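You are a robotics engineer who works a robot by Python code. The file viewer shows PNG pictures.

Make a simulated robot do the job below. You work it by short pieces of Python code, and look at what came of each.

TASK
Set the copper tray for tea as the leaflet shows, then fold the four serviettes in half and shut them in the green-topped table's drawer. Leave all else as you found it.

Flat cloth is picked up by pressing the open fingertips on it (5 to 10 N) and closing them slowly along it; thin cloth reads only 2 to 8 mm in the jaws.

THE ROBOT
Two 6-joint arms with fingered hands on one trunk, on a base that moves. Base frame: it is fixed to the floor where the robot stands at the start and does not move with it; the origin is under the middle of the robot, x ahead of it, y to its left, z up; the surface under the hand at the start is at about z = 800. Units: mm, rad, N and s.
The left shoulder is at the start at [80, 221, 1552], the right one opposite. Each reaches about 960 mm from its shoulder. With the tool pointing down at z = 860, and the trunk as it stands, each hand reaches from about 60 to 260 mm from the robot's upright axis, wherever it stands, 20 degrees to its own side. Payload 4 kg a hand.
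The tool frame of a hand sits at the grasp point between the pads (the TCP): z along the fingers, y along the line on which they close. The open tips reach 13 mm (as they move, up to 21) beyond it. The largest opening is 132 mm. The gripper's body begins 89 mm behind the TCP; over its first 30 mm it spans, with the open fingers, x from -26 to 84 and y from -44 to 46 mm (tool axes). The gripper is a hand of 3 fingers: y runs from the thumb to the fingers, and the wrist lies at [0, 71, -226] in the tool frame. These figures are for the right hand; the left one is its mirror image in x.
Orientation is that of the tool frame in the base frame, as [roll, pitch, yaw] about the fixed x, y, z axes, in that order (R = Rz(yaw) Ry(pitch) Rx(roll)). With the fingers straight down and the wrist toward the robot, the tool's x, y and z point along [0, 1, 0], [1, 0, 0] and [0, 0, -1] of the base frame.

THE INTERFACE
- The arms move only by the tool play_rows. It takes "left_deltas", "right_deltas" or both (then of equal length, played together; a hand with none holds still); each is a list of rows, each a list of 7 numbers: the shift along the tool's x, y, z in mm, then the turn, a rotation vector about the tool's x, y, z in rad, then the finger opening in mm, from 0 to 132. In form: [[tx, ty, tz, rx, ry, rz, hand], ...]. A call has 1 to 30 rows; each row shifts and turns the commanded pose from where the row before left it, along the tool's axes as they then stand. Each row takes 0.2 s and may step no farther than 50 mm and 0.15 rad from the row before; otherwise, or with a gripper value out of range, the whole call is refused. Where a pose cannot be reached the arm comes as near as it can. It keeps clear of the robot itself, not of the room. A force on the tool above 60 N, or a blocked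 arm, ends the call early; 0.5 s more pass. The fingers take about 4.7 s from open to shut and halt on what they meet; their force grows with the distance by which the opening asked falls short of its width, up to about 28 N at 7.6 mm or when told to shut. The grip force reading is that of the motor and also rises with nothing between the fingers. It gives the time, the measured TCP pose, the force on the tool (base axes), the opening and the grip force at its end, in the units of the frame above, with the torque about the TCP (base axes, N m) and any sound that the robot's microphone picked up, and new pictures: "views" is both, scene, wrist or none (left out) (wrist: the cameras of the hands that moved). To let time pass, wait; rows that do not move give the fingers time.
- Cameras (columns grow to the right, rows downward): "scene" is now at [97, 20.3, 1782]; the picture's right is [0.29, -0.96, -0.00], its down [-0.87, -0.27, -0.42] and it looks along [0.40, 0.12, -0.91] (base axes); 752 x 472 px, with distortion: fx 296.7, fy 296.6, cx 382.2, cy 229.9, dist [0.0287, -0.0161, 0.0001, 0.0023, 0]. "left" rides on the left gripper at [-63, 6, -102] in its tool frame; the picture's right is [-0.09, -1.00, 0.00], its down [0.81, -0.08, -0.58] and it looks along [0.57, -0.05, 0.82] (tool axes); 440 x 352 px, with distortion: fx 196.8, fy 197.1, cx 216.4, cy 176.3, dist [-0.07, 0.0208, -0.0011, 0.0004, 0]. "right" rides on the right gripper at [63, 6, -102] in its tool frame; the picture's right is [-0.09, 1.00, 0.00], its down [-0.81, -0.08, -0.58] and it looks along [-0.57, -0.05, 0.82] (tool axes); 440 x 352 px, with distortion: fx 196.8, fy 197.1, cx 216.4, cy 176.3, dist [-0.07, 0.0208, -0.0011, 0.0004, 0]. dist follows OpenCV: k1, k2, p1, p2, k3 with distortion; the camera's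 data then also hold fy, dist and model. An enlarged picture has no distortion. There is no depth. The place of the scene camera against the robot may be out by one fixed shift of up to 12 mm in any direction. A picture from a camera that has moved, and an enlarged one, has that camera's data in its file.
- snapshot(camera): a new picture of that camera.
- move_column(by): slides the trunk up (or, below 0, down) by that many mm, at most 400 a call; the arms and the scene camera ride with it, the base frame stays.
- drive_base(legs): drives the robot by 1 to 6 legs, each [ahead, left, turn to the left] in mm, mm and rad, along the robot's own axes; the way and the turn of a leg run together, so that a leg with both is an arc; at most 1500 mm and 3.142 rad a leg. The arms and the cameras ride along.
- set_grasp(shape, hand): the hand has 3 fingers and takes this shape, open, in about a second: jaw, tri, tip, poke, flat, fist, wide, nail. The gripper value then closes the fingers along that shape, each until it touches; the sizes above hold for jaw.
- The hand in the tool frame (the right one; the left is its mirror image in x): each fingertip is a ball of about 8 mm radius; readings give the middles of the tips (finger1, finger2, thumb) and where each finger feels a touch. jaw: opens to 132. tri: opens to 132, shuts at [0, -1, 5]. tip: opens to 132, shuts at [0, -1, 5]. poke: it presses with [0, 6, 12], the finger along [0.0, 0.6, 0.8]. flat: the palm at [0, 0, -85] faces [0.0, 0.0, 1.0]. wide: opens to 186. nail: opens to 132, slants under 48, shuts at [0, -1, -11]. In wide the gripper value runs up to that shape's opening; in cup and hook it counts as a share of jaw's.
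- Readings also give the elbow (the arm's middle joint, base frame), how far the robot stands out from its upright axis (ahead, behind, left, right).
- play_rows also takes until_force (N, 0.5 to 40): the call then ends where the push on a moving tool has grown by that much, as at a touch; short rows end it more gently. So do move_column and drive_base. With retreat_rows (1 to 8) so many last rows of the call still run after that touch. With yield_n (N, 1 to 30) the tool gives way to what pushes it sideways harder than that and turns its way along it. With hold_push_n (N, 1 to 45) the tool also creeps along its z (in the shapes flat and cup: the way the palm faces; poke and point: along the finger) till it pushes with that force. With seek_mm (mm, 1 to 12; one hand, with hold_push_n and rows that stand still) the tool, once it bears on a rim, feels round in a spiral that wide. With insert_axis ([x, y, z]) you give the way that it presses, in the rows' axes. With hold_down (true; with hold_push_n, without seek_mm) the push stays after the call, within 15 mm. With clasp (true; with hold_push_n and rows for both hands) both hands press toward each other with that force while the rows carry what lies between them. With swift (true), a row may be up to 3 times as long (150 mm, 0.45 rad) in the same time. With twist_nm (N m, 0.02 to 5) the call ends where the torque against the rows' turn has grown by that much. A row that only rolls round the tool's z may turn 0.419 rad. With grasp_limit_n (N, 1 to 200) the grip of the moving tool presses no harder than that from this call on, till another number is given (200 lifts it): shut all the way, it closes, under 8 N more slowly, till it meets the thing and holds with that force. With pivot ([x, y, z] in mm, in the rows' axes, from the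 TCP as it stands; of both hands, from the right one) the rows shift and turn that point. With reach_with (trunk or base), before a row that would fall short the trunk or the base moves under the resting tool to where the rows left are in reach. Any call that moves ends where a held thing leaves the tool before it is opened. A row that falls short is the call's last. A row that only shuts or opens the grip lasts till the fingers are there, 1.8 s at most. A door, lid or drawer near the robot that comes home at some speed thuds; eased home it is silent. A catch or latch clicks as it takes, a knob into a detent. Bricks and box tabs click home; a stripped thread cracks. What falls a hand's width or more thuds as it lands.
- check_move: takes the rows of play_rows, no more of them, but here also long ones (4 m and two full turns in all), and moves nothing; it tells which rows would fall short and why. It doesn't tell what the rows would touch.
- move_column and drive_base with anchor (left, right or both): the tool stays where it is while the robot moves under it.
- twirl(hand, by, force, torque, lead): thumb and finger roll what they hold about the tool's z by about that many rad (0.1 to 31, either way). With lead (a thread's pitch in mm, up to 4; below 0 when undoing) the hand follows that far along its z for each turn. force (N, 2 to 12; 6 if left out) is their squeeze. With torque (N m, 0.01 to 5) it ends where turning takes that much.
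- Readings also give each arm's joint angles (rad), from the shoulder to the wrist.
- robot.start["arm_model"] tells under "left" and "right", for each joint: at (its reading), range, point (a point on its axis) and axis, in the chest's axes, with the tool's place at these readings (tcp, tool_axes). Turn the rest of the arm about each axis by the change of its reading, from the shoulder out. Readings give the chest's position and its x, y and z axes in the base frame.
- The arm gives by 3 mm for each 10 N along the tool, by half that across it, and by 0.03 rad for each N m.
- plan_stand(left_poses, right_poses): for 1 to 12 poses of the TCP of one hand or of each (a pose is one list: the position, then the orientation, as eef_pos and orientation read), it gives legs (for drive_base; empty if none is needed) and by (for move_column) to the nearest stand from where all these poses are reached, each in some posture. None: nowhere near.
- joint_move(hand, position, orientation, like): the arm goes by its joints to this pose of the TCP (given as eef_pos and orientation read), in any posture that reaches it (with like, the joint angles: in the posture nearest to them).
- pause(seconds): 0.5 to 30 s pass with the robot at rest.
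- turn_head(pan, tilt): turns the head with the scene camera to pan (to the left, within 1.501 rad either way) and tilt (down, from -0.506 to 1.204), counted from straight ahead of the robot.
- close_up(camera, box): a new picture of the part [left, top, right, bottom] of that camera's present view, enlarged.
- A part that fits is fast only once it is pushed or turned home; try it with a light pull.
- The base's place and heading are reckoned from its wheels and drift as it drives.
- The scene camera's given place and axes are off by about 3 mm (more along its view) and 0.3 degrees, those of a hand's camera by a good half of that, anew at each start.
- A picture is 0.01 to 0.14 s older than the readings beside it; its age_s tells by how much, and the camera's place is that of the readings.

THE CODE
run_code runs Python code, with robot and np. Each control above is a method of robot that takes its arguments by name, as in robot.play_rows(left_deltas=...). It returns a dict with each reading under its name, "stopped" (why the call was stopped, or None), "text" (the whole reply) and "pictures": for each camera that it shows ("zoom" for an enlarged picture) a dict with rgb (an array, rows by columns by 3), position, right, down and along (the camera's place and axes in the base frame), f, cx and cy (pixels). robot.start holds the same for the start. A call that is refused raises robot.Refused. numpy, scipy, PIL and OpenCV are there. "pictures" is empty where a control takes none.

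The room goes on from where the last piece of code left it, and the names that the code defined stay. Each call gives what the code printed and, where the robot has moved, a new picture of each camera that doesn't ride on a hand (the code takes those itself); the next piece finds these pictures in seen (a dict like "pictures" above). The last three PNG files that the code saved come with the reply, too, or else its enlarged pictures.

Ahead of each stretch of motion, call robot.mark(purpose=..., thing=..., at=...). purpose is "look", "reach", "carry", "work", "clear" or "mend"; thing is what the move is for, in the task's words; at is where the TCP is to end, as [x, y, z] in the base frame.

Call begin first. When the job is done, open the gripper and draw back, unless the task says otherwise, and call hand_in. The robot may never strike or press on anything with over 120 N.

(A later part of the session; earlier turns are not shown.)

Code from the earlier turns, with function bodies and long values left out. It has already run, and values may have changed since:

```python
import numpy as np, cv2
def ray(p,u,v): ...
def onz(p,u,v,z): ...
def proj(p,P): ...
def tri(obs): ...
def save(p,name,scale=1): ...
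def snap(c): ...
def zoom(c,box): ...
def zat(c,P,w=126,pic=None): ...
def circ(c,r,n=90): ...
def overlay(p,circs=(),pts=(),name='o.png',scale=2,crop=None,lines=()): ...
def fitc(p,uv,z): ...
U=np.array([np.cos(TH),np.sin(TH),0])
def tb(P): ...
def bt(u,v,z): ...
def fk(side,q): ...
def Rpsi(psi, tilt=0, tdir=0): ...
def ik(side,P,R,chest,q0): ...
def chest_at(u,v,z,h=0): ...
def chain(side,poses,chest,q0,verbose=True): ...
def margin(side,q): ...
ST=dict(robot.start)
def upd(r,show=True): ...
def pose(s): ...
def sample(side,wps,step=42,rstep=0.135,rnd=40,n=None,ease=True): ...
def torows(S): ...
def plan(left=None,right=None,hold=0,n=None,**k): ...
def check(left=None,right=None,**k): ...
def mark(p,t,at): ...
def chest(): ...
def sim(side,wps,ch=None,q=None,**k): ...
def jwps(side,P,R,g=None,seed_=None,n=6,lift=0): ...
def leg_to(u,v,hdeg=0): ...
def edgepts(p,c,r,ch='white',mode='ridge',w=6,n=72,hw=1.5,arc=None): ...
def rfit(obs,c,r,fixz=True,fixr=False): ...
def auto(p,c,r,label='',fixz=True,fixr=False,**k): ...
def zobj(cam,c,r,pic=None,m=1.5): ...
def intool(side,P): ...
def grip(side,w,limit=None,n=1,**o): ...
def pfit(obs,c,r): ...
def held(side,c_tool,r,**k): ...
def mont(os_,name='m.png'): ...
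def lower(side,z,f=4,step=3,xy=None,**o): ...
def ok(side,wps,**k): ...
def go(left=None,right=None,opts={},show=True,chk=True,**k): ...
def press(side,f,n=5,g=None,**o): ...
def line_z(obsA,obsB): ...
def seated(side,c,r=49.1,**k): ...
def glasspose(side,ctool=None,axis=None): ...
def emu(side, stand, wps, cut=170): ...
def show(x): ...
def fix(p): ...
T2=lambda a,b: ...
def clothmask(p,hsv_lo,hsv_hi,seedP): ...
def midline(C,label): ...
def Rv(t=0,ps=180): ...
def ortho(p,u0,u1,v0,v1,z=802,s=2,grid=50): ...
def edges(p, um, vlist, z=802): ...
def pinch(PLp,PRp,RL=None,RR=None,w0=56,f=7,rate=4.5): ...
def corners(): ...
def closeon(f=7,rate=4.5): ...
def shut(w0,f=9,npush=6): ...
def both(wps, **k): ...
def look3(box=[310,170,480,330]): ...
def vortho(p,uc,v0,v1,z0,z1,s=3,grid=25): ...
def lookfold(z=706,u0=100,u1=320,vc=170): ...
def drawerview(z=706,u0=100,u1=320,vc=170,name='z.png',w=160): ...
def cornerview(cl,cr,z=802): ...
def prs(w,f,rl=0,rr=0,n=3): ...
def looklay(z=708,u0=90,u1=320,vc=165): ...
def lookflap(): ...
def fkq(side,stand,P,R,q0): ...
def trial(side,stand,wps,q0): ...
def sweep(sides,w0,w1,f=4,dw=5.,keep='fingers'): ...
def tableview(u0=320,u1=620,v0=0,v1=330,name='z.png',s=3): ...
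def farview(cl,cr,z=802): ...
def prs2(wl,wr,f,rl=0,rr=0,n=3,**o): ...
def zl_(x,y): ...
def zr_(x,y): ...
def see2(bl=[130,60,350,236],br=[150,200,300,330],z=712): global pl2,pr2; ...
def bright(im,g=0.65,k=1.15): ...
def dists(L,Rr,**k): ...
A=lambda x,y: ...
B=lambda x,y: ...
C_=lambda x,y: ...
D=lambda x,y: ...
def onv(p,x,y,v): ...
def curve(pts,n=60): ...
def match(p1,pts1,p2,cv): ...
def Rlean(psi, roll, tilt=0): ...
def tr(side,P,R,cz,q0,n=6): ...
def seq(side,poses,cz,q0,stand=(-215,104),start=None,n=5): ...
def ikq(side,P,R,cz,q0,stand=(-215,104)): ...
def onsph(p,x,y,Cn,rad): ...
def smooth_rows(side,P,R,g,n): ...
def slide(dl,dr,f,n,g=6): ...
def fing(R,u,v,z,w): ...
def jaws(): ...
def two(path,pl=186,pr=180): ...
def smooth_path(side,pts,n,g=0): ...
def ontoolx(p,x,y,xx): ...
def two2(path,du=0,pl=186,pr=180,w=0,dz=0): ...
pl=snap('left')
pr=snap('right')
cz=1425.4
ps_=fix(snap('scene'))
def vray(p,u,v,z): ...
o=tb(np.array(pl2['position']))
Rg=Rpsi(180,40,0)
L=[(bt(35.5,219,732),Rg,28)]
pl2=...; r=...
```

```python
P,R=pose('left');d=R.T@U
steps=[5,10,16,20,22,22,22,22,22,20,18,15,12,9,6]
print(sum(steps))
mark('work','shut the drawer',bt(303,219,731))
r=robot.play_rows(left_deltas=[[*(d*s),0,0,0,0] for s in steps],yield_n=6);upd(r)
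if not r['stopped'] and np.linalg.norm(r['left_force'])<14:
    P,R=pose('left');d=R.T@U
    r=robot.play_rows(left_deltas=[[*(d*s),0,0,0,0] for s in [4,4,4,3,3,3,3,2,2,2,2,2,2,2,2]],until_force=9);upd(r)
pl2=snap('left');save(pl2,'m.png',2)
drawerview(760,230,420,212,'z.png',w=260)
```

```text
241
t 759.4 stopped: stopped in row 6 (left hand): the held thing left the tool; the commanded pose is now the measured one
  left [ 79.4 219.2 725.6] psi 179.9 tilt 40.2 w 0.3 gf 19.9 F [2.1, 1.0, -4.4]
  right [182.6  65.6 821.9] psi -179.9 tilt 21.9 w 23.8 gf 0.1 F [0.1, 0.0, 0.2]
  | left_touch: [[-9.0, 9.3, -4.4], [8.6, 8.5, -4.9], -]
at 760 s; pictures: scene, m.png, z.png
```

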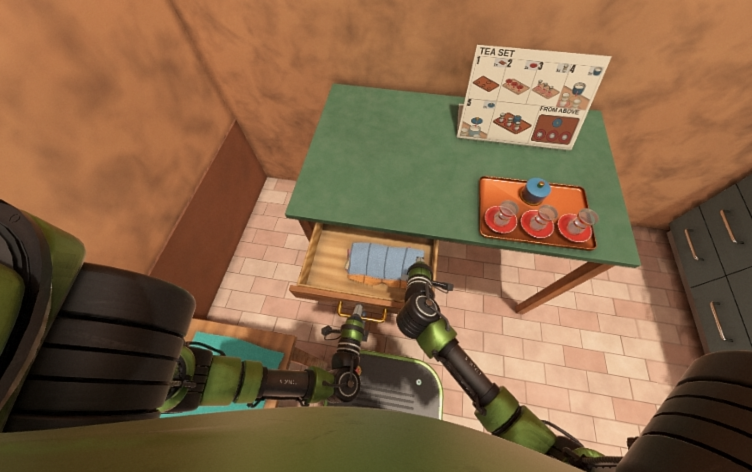

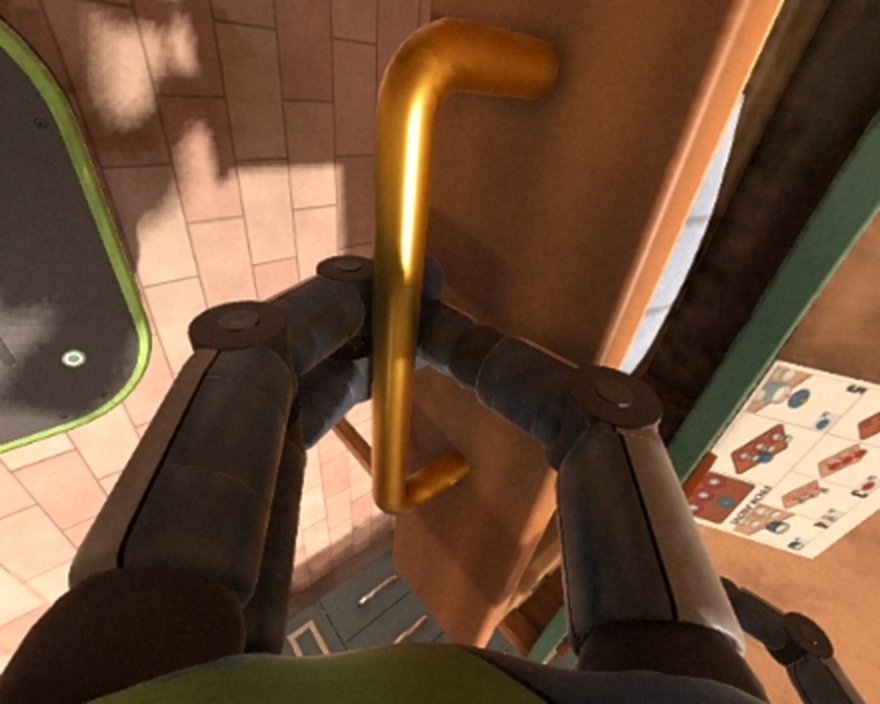

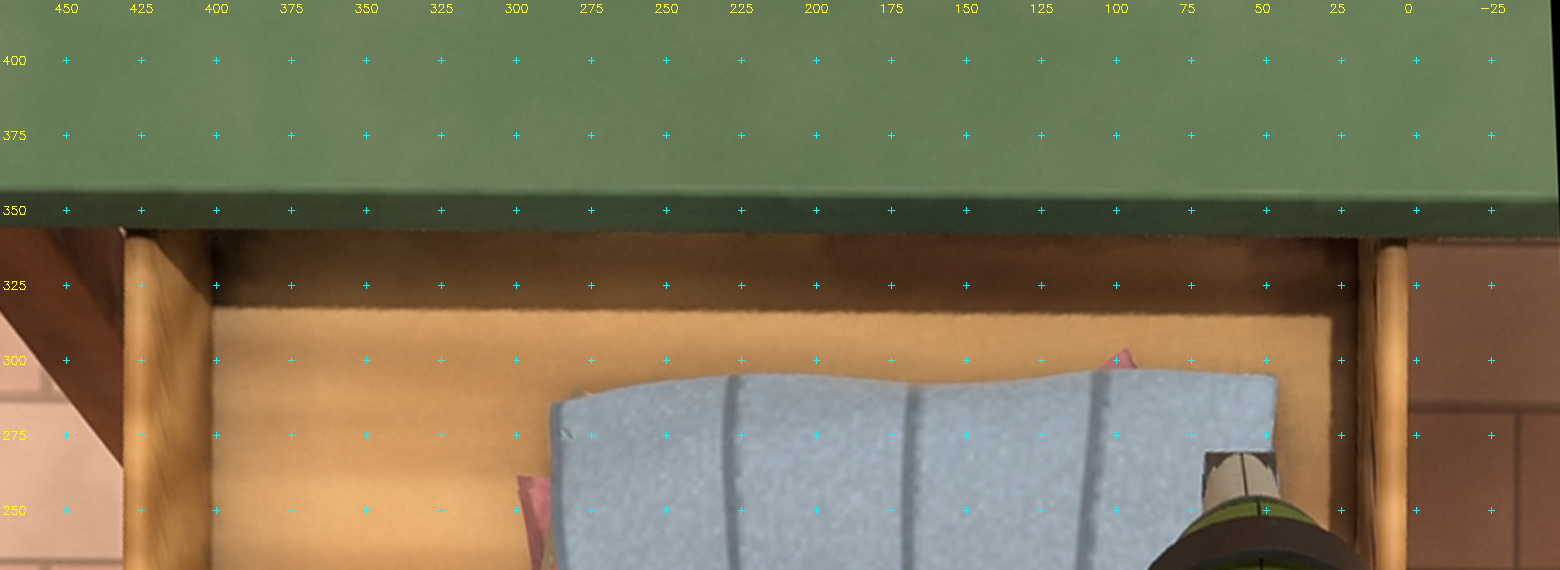

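```python
P0,R0=pose('left');t0=tb(P0)
steps=np.array([3,5,7,10,14,17,19,19,19,19,19,18,16,13,9,6],float);cs=np.cumsum(steps);print(cs[-1],t0)
S=[(P0,R0,0)]
for s in cs:
    k=s/cs[-1]
    S.append((bt(t0[0]+s,t0[1],t0[2]-1.5*min(1,k*4)),Rpsi(180,40.2+8*k,0),0))
rows=torows(S)
print(robot.check_move(left_deltas=rows)['text'])
mark('work','shut the drawer',bt(318,219,724))
r=robot.play_rows(left_deltas=rows);upd(r)
pl2=snap('left');save(pl2,'m.png',2)
drawerview(760,230,420,212,'z.png',w=260)
```

```text
213.0 [ 79.4 219.2 725.6]
every row is in reach
left fingertips at the last pose, as now bent (base frame): [[323.0, 180.0, 718.0], [319.0, 156.0, 718.0], [319.0, 168.0, 724.0]]
t 763.2 stopped: None
  left [288.1 220.8 723.9] psi -180.0 tilt 47.9 w 0.0 gf 20.1 F [-4.8, 0.6, 0.2]
  right [181.8  65.  822.1] psi -179.9 tilt 22.0 w 23.8 gf 0.0 F [0.1, -0.2, 0.2]
  | left_touch: [[-12.0, 19.2, -23.6], [11.7, 18.7, -23.5], -]
at 763 s; pictures: scene, m.png, z.png
```

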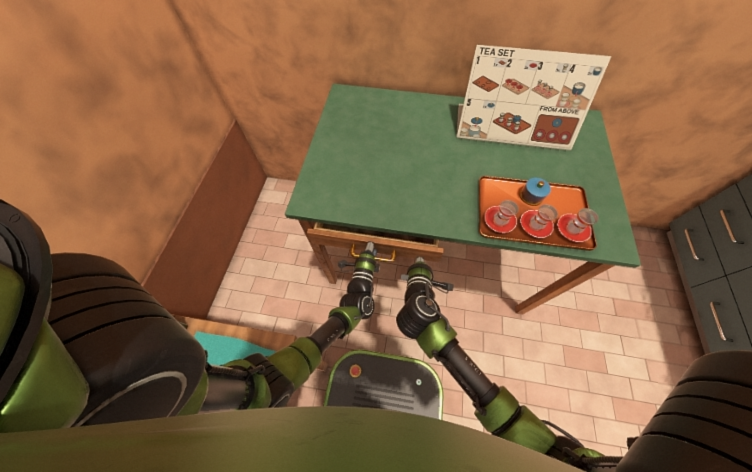

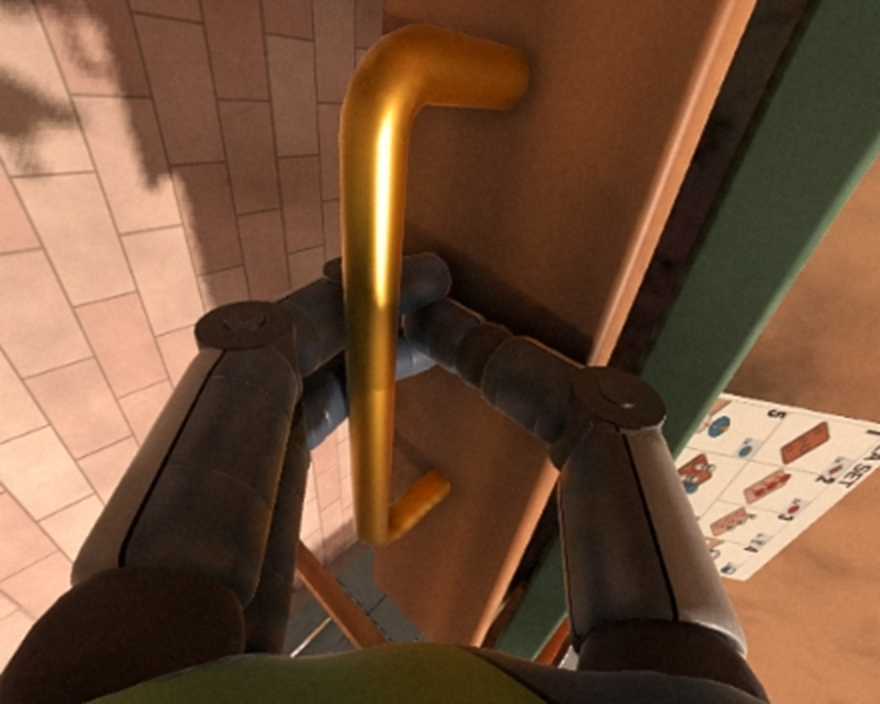

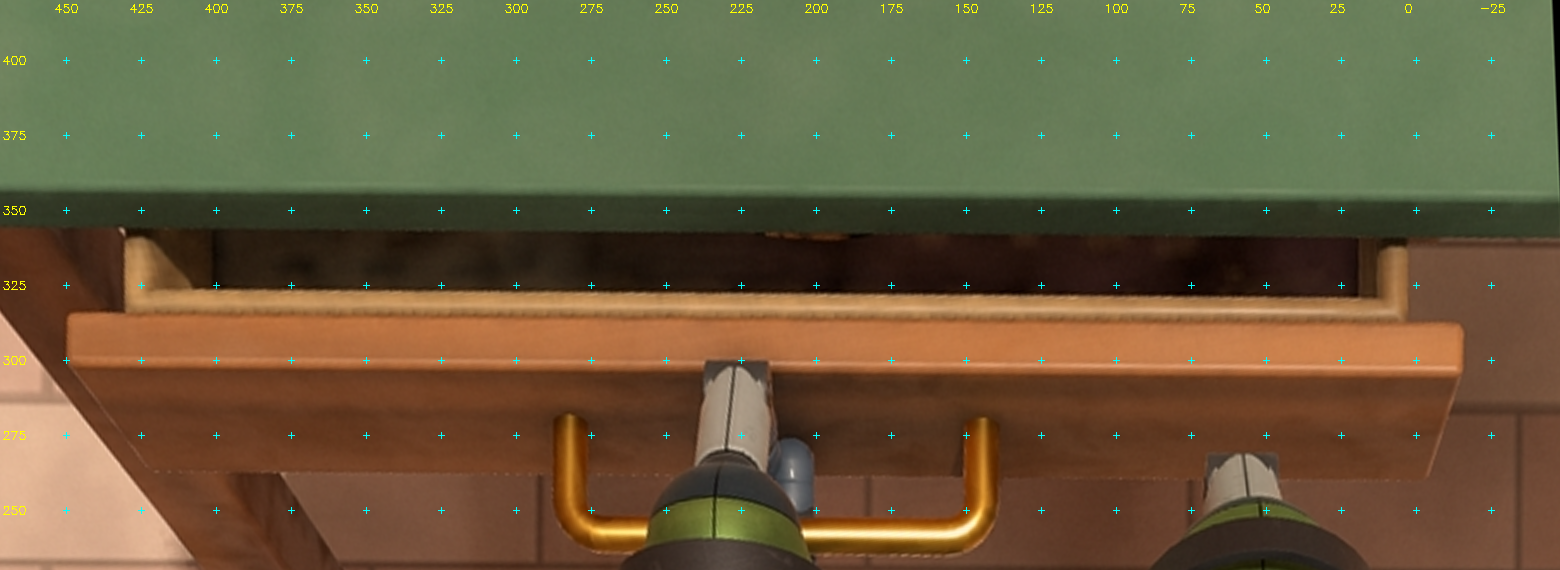

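```python
P,R=pose('left');d=R.T@U
mark('work','shut the drawer',bt(330,221,724))
r=robot.play_rows(left_deltas=[[*(d*s),0,0,0,0] for s in [4,5,5,5,5,4,4,3,3,2,2,2,2,2,2,2,2]],until_force=8);upd(r)
pl2=snap('left');save(pl2,'m.png',2)
drawerview(760,230,420,212,'z.png',w=260)
```

```text
t 766.8 stopped: stopped in row 16 (left hand): the force on the tool changed by as much as was asked; the commanded pose now lies on the row's line, as far along as the tool got
  left [331.4 221.  723.5] psi 179.7 tilt 48.5 w 0.0 gf 9.1 F [-4.8, 1.5, -3.0]
  right [181.8  65.  822.1] psi -179.9 tilt 22.0 w 23.8 gf 0.0 F [0.4, -0.7, -0.1]
  | left_touch: [-, -, [-0.3, -45.7, -31.8]]
  | heard: click
at 767 s; pictures: scene, m.png, z.png
```

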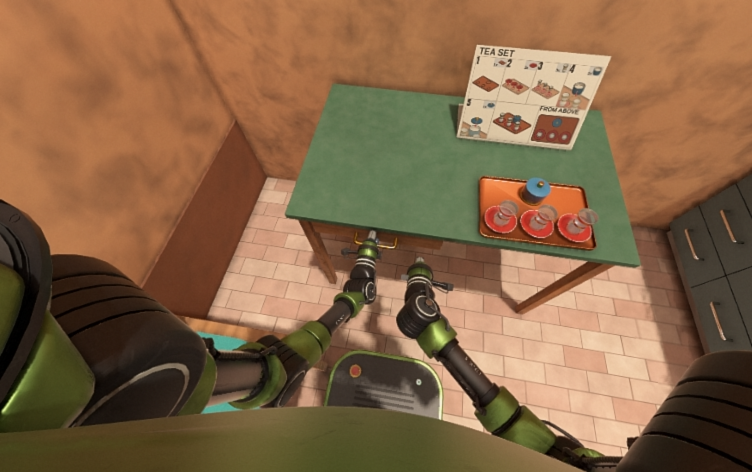

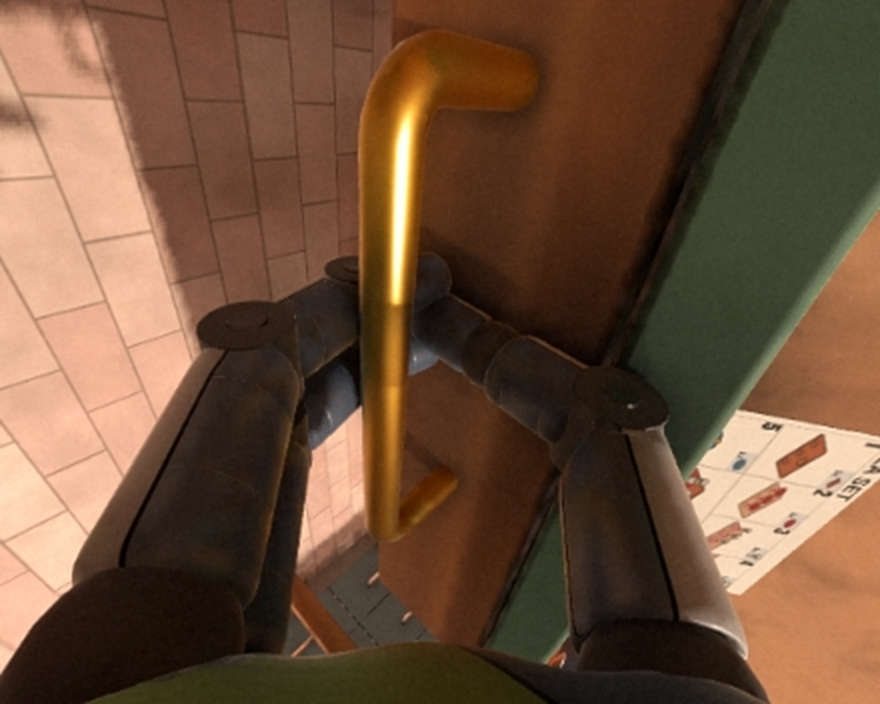

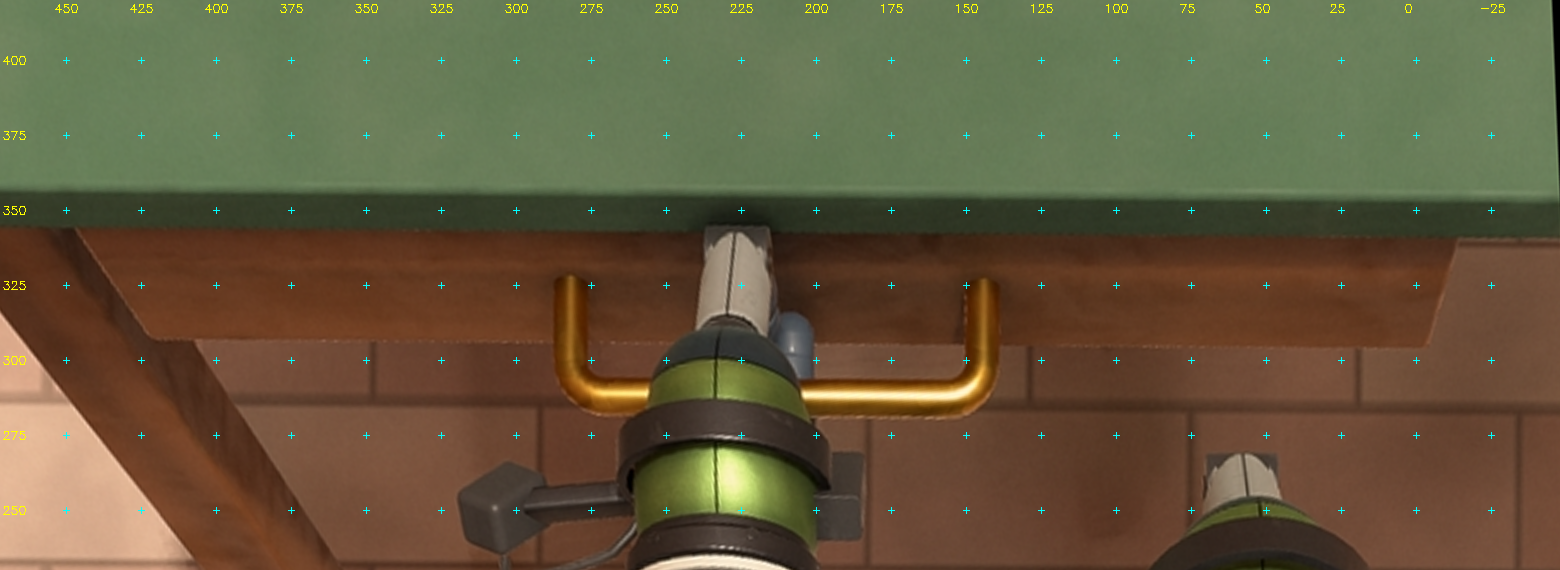

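```python
save(ortho(pl2,270,370,130,310,728,s=4,grid=10)[0],'o.png');print(tb(np.array(pl2['position'])))
drawerview(728,270,370,212,'z.png',w=100)
print(ST['left_fingertips'],ST['left_width'])
```

```text
[249.3 284.7 787.2]
[[-12.1, 2.6, 4.2], [12.4, 3.4, 3.9], [0.7, -2.9, 1.0]] 0.0
at 767 s; pictures: o.png, z.png
```

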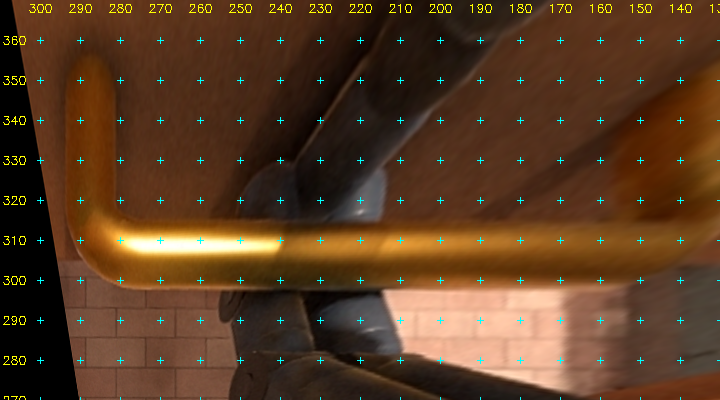

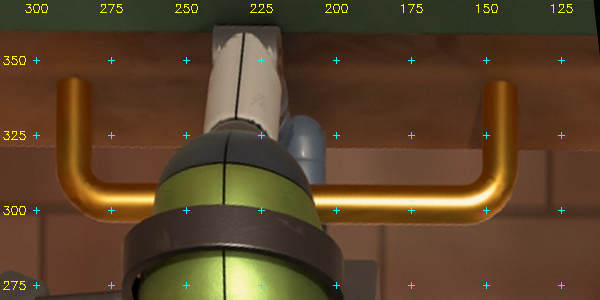

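```python
Rq=Rpsi(180,48.5,0)
mark('clear','drawer handle',bt(190,245,830))
r=go([(bt(321,221,721.5),Rq,0),(bt(316.5,221,721),Rq,30)],None,step=6,hold=4)
print(r['left_fingertips'],r['left_width'])
if r['left_width']>25 and not r['stopped']:
    L=[(bt(272,221,760),Rq,32),(bt(190,250,832),Rpsi(186,26,0),70)]
    Rr=[(bt(178,55,826),Rpsi(180,22,0),40),(bt(170,20,840),Rpsi(180,22,0),70)]
    r=go(L,Rr,step=14,rnd=25)
drawerview(728,270,400,212,'z.png',w=260)
pl2=snap('left');pr2=snap('right');save(np.hstack([pl2['rgb'],pr2['rgb']]),'m.png',2)
```

```text
t 768.6 stopped: None
  left [316.8 220.6 722.1] psi 179.8 tilt 48.0 w 29.2 gf 0.1 F [-2.8, 1.4, -1.0]
  right [181.6  65.  822.2] psi -179.9 tilt 22.0 w 23.8 gf 0.0 F [0.3, -0.3, -0.2]
  | left_touch: [-, -, [0.8, -26.3, 12.8]]
[[-12.2, 23.9, 5.2], [12.2, 23.5, 5.1], [-0.5, -22.7, 4.5]] 29.2
t 771.9 stopped: None
  left [190.  249.9 832.8] psi -173.1 tilt 26.1 w 69.0 gf 0.0 F [-0.4, 0.5, -0.1]
  right [170.1  19.9 840.4] psi -179.9 tilt 22.0 w 69.4 gf 0.1 F [0.5, 0.0, -0.2]
at 772 s; pictures: scene, z.png, m.png
```

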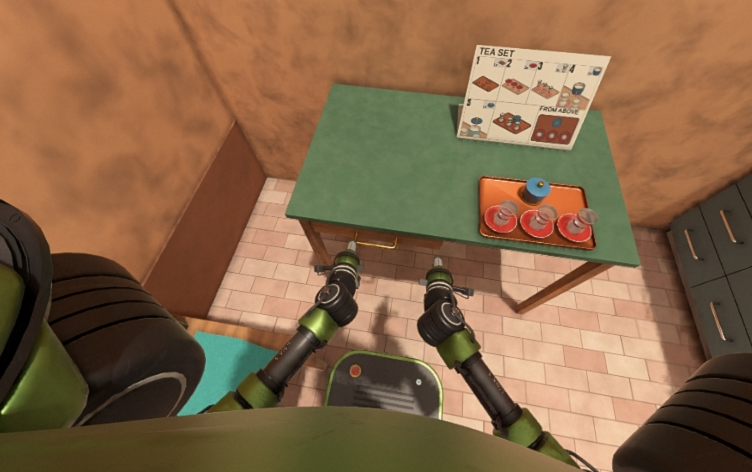

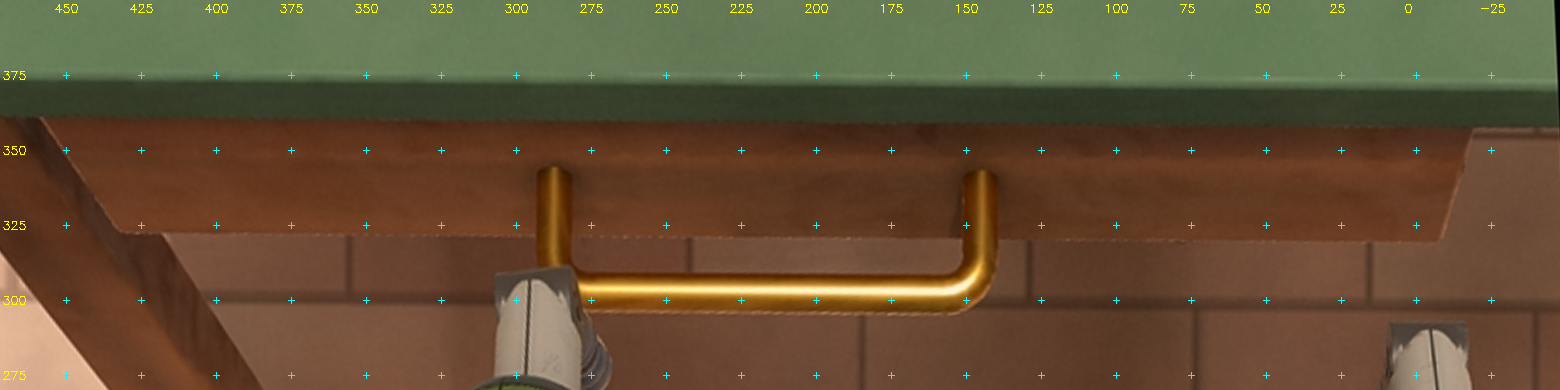

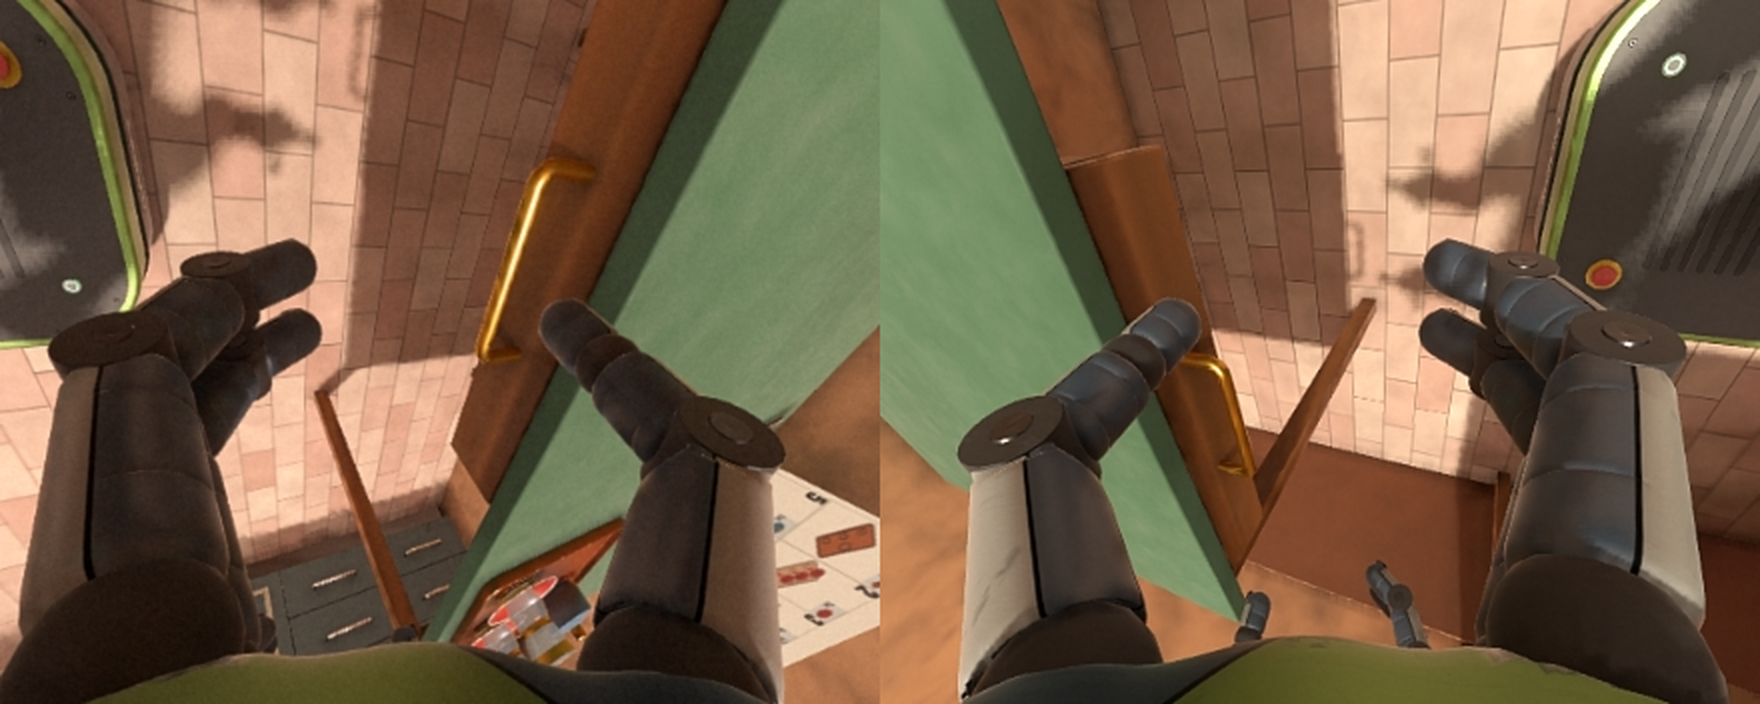

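```python
a=zoom('scene',[460,160,615,257]);b=zoom('scene',[445,40,625,153])
save(a,'a.png',1.5);save(b,'b.png',1.5)
save(robot.start['pictures']['scene'],'c.png',1.5)
```

```text
at 772 s; pictures: a.png, b.png, c.png
```

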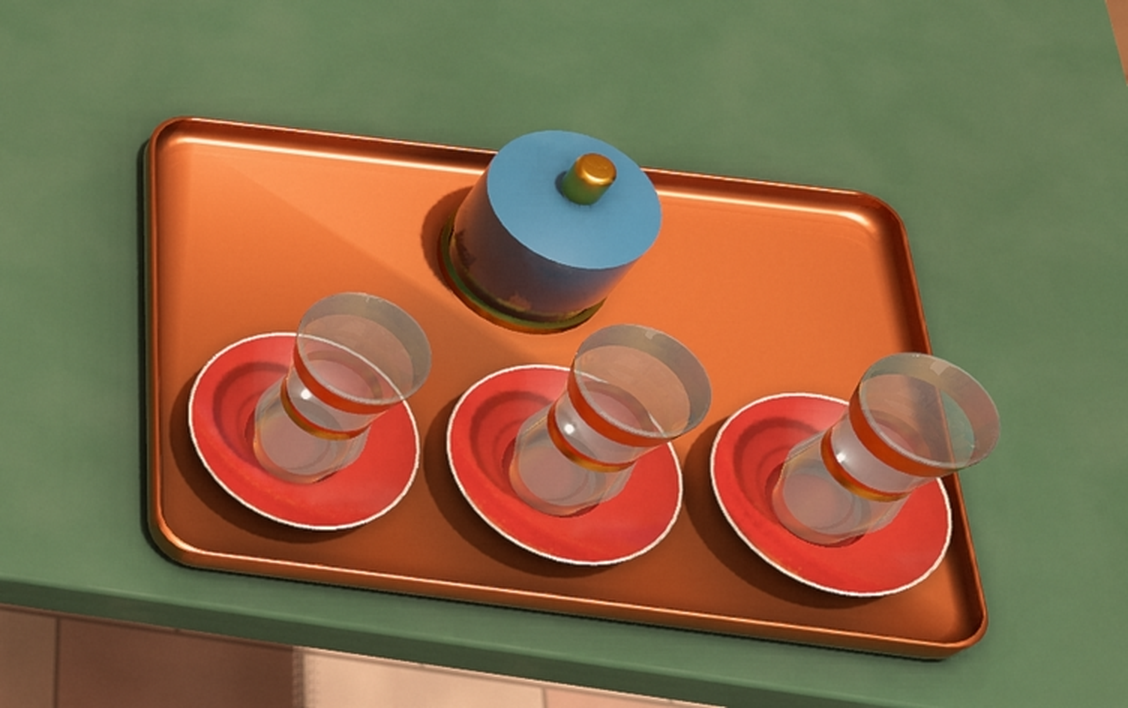

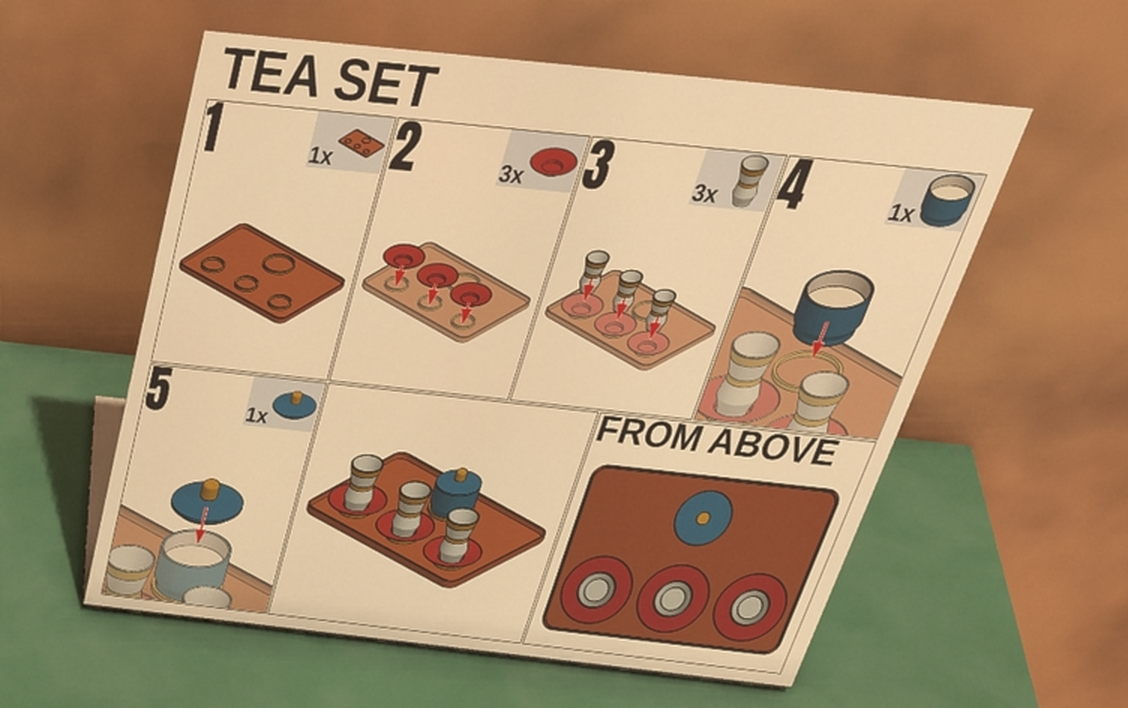

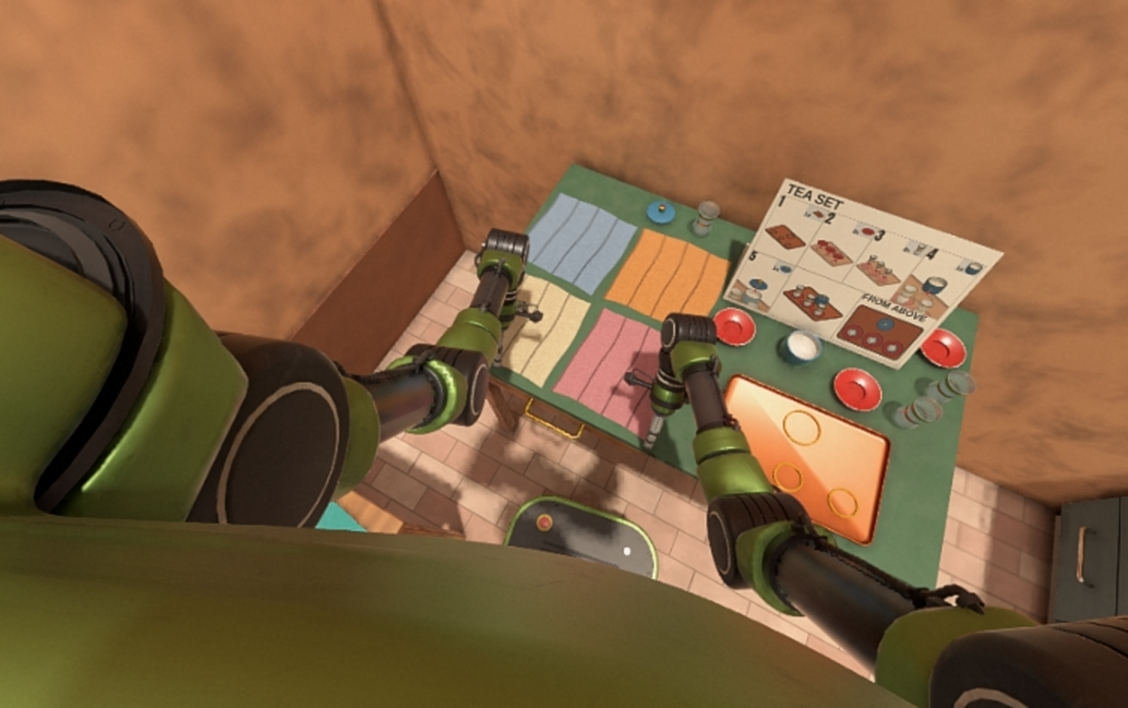

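Request:
hand_in()

```text
Handed in.
```

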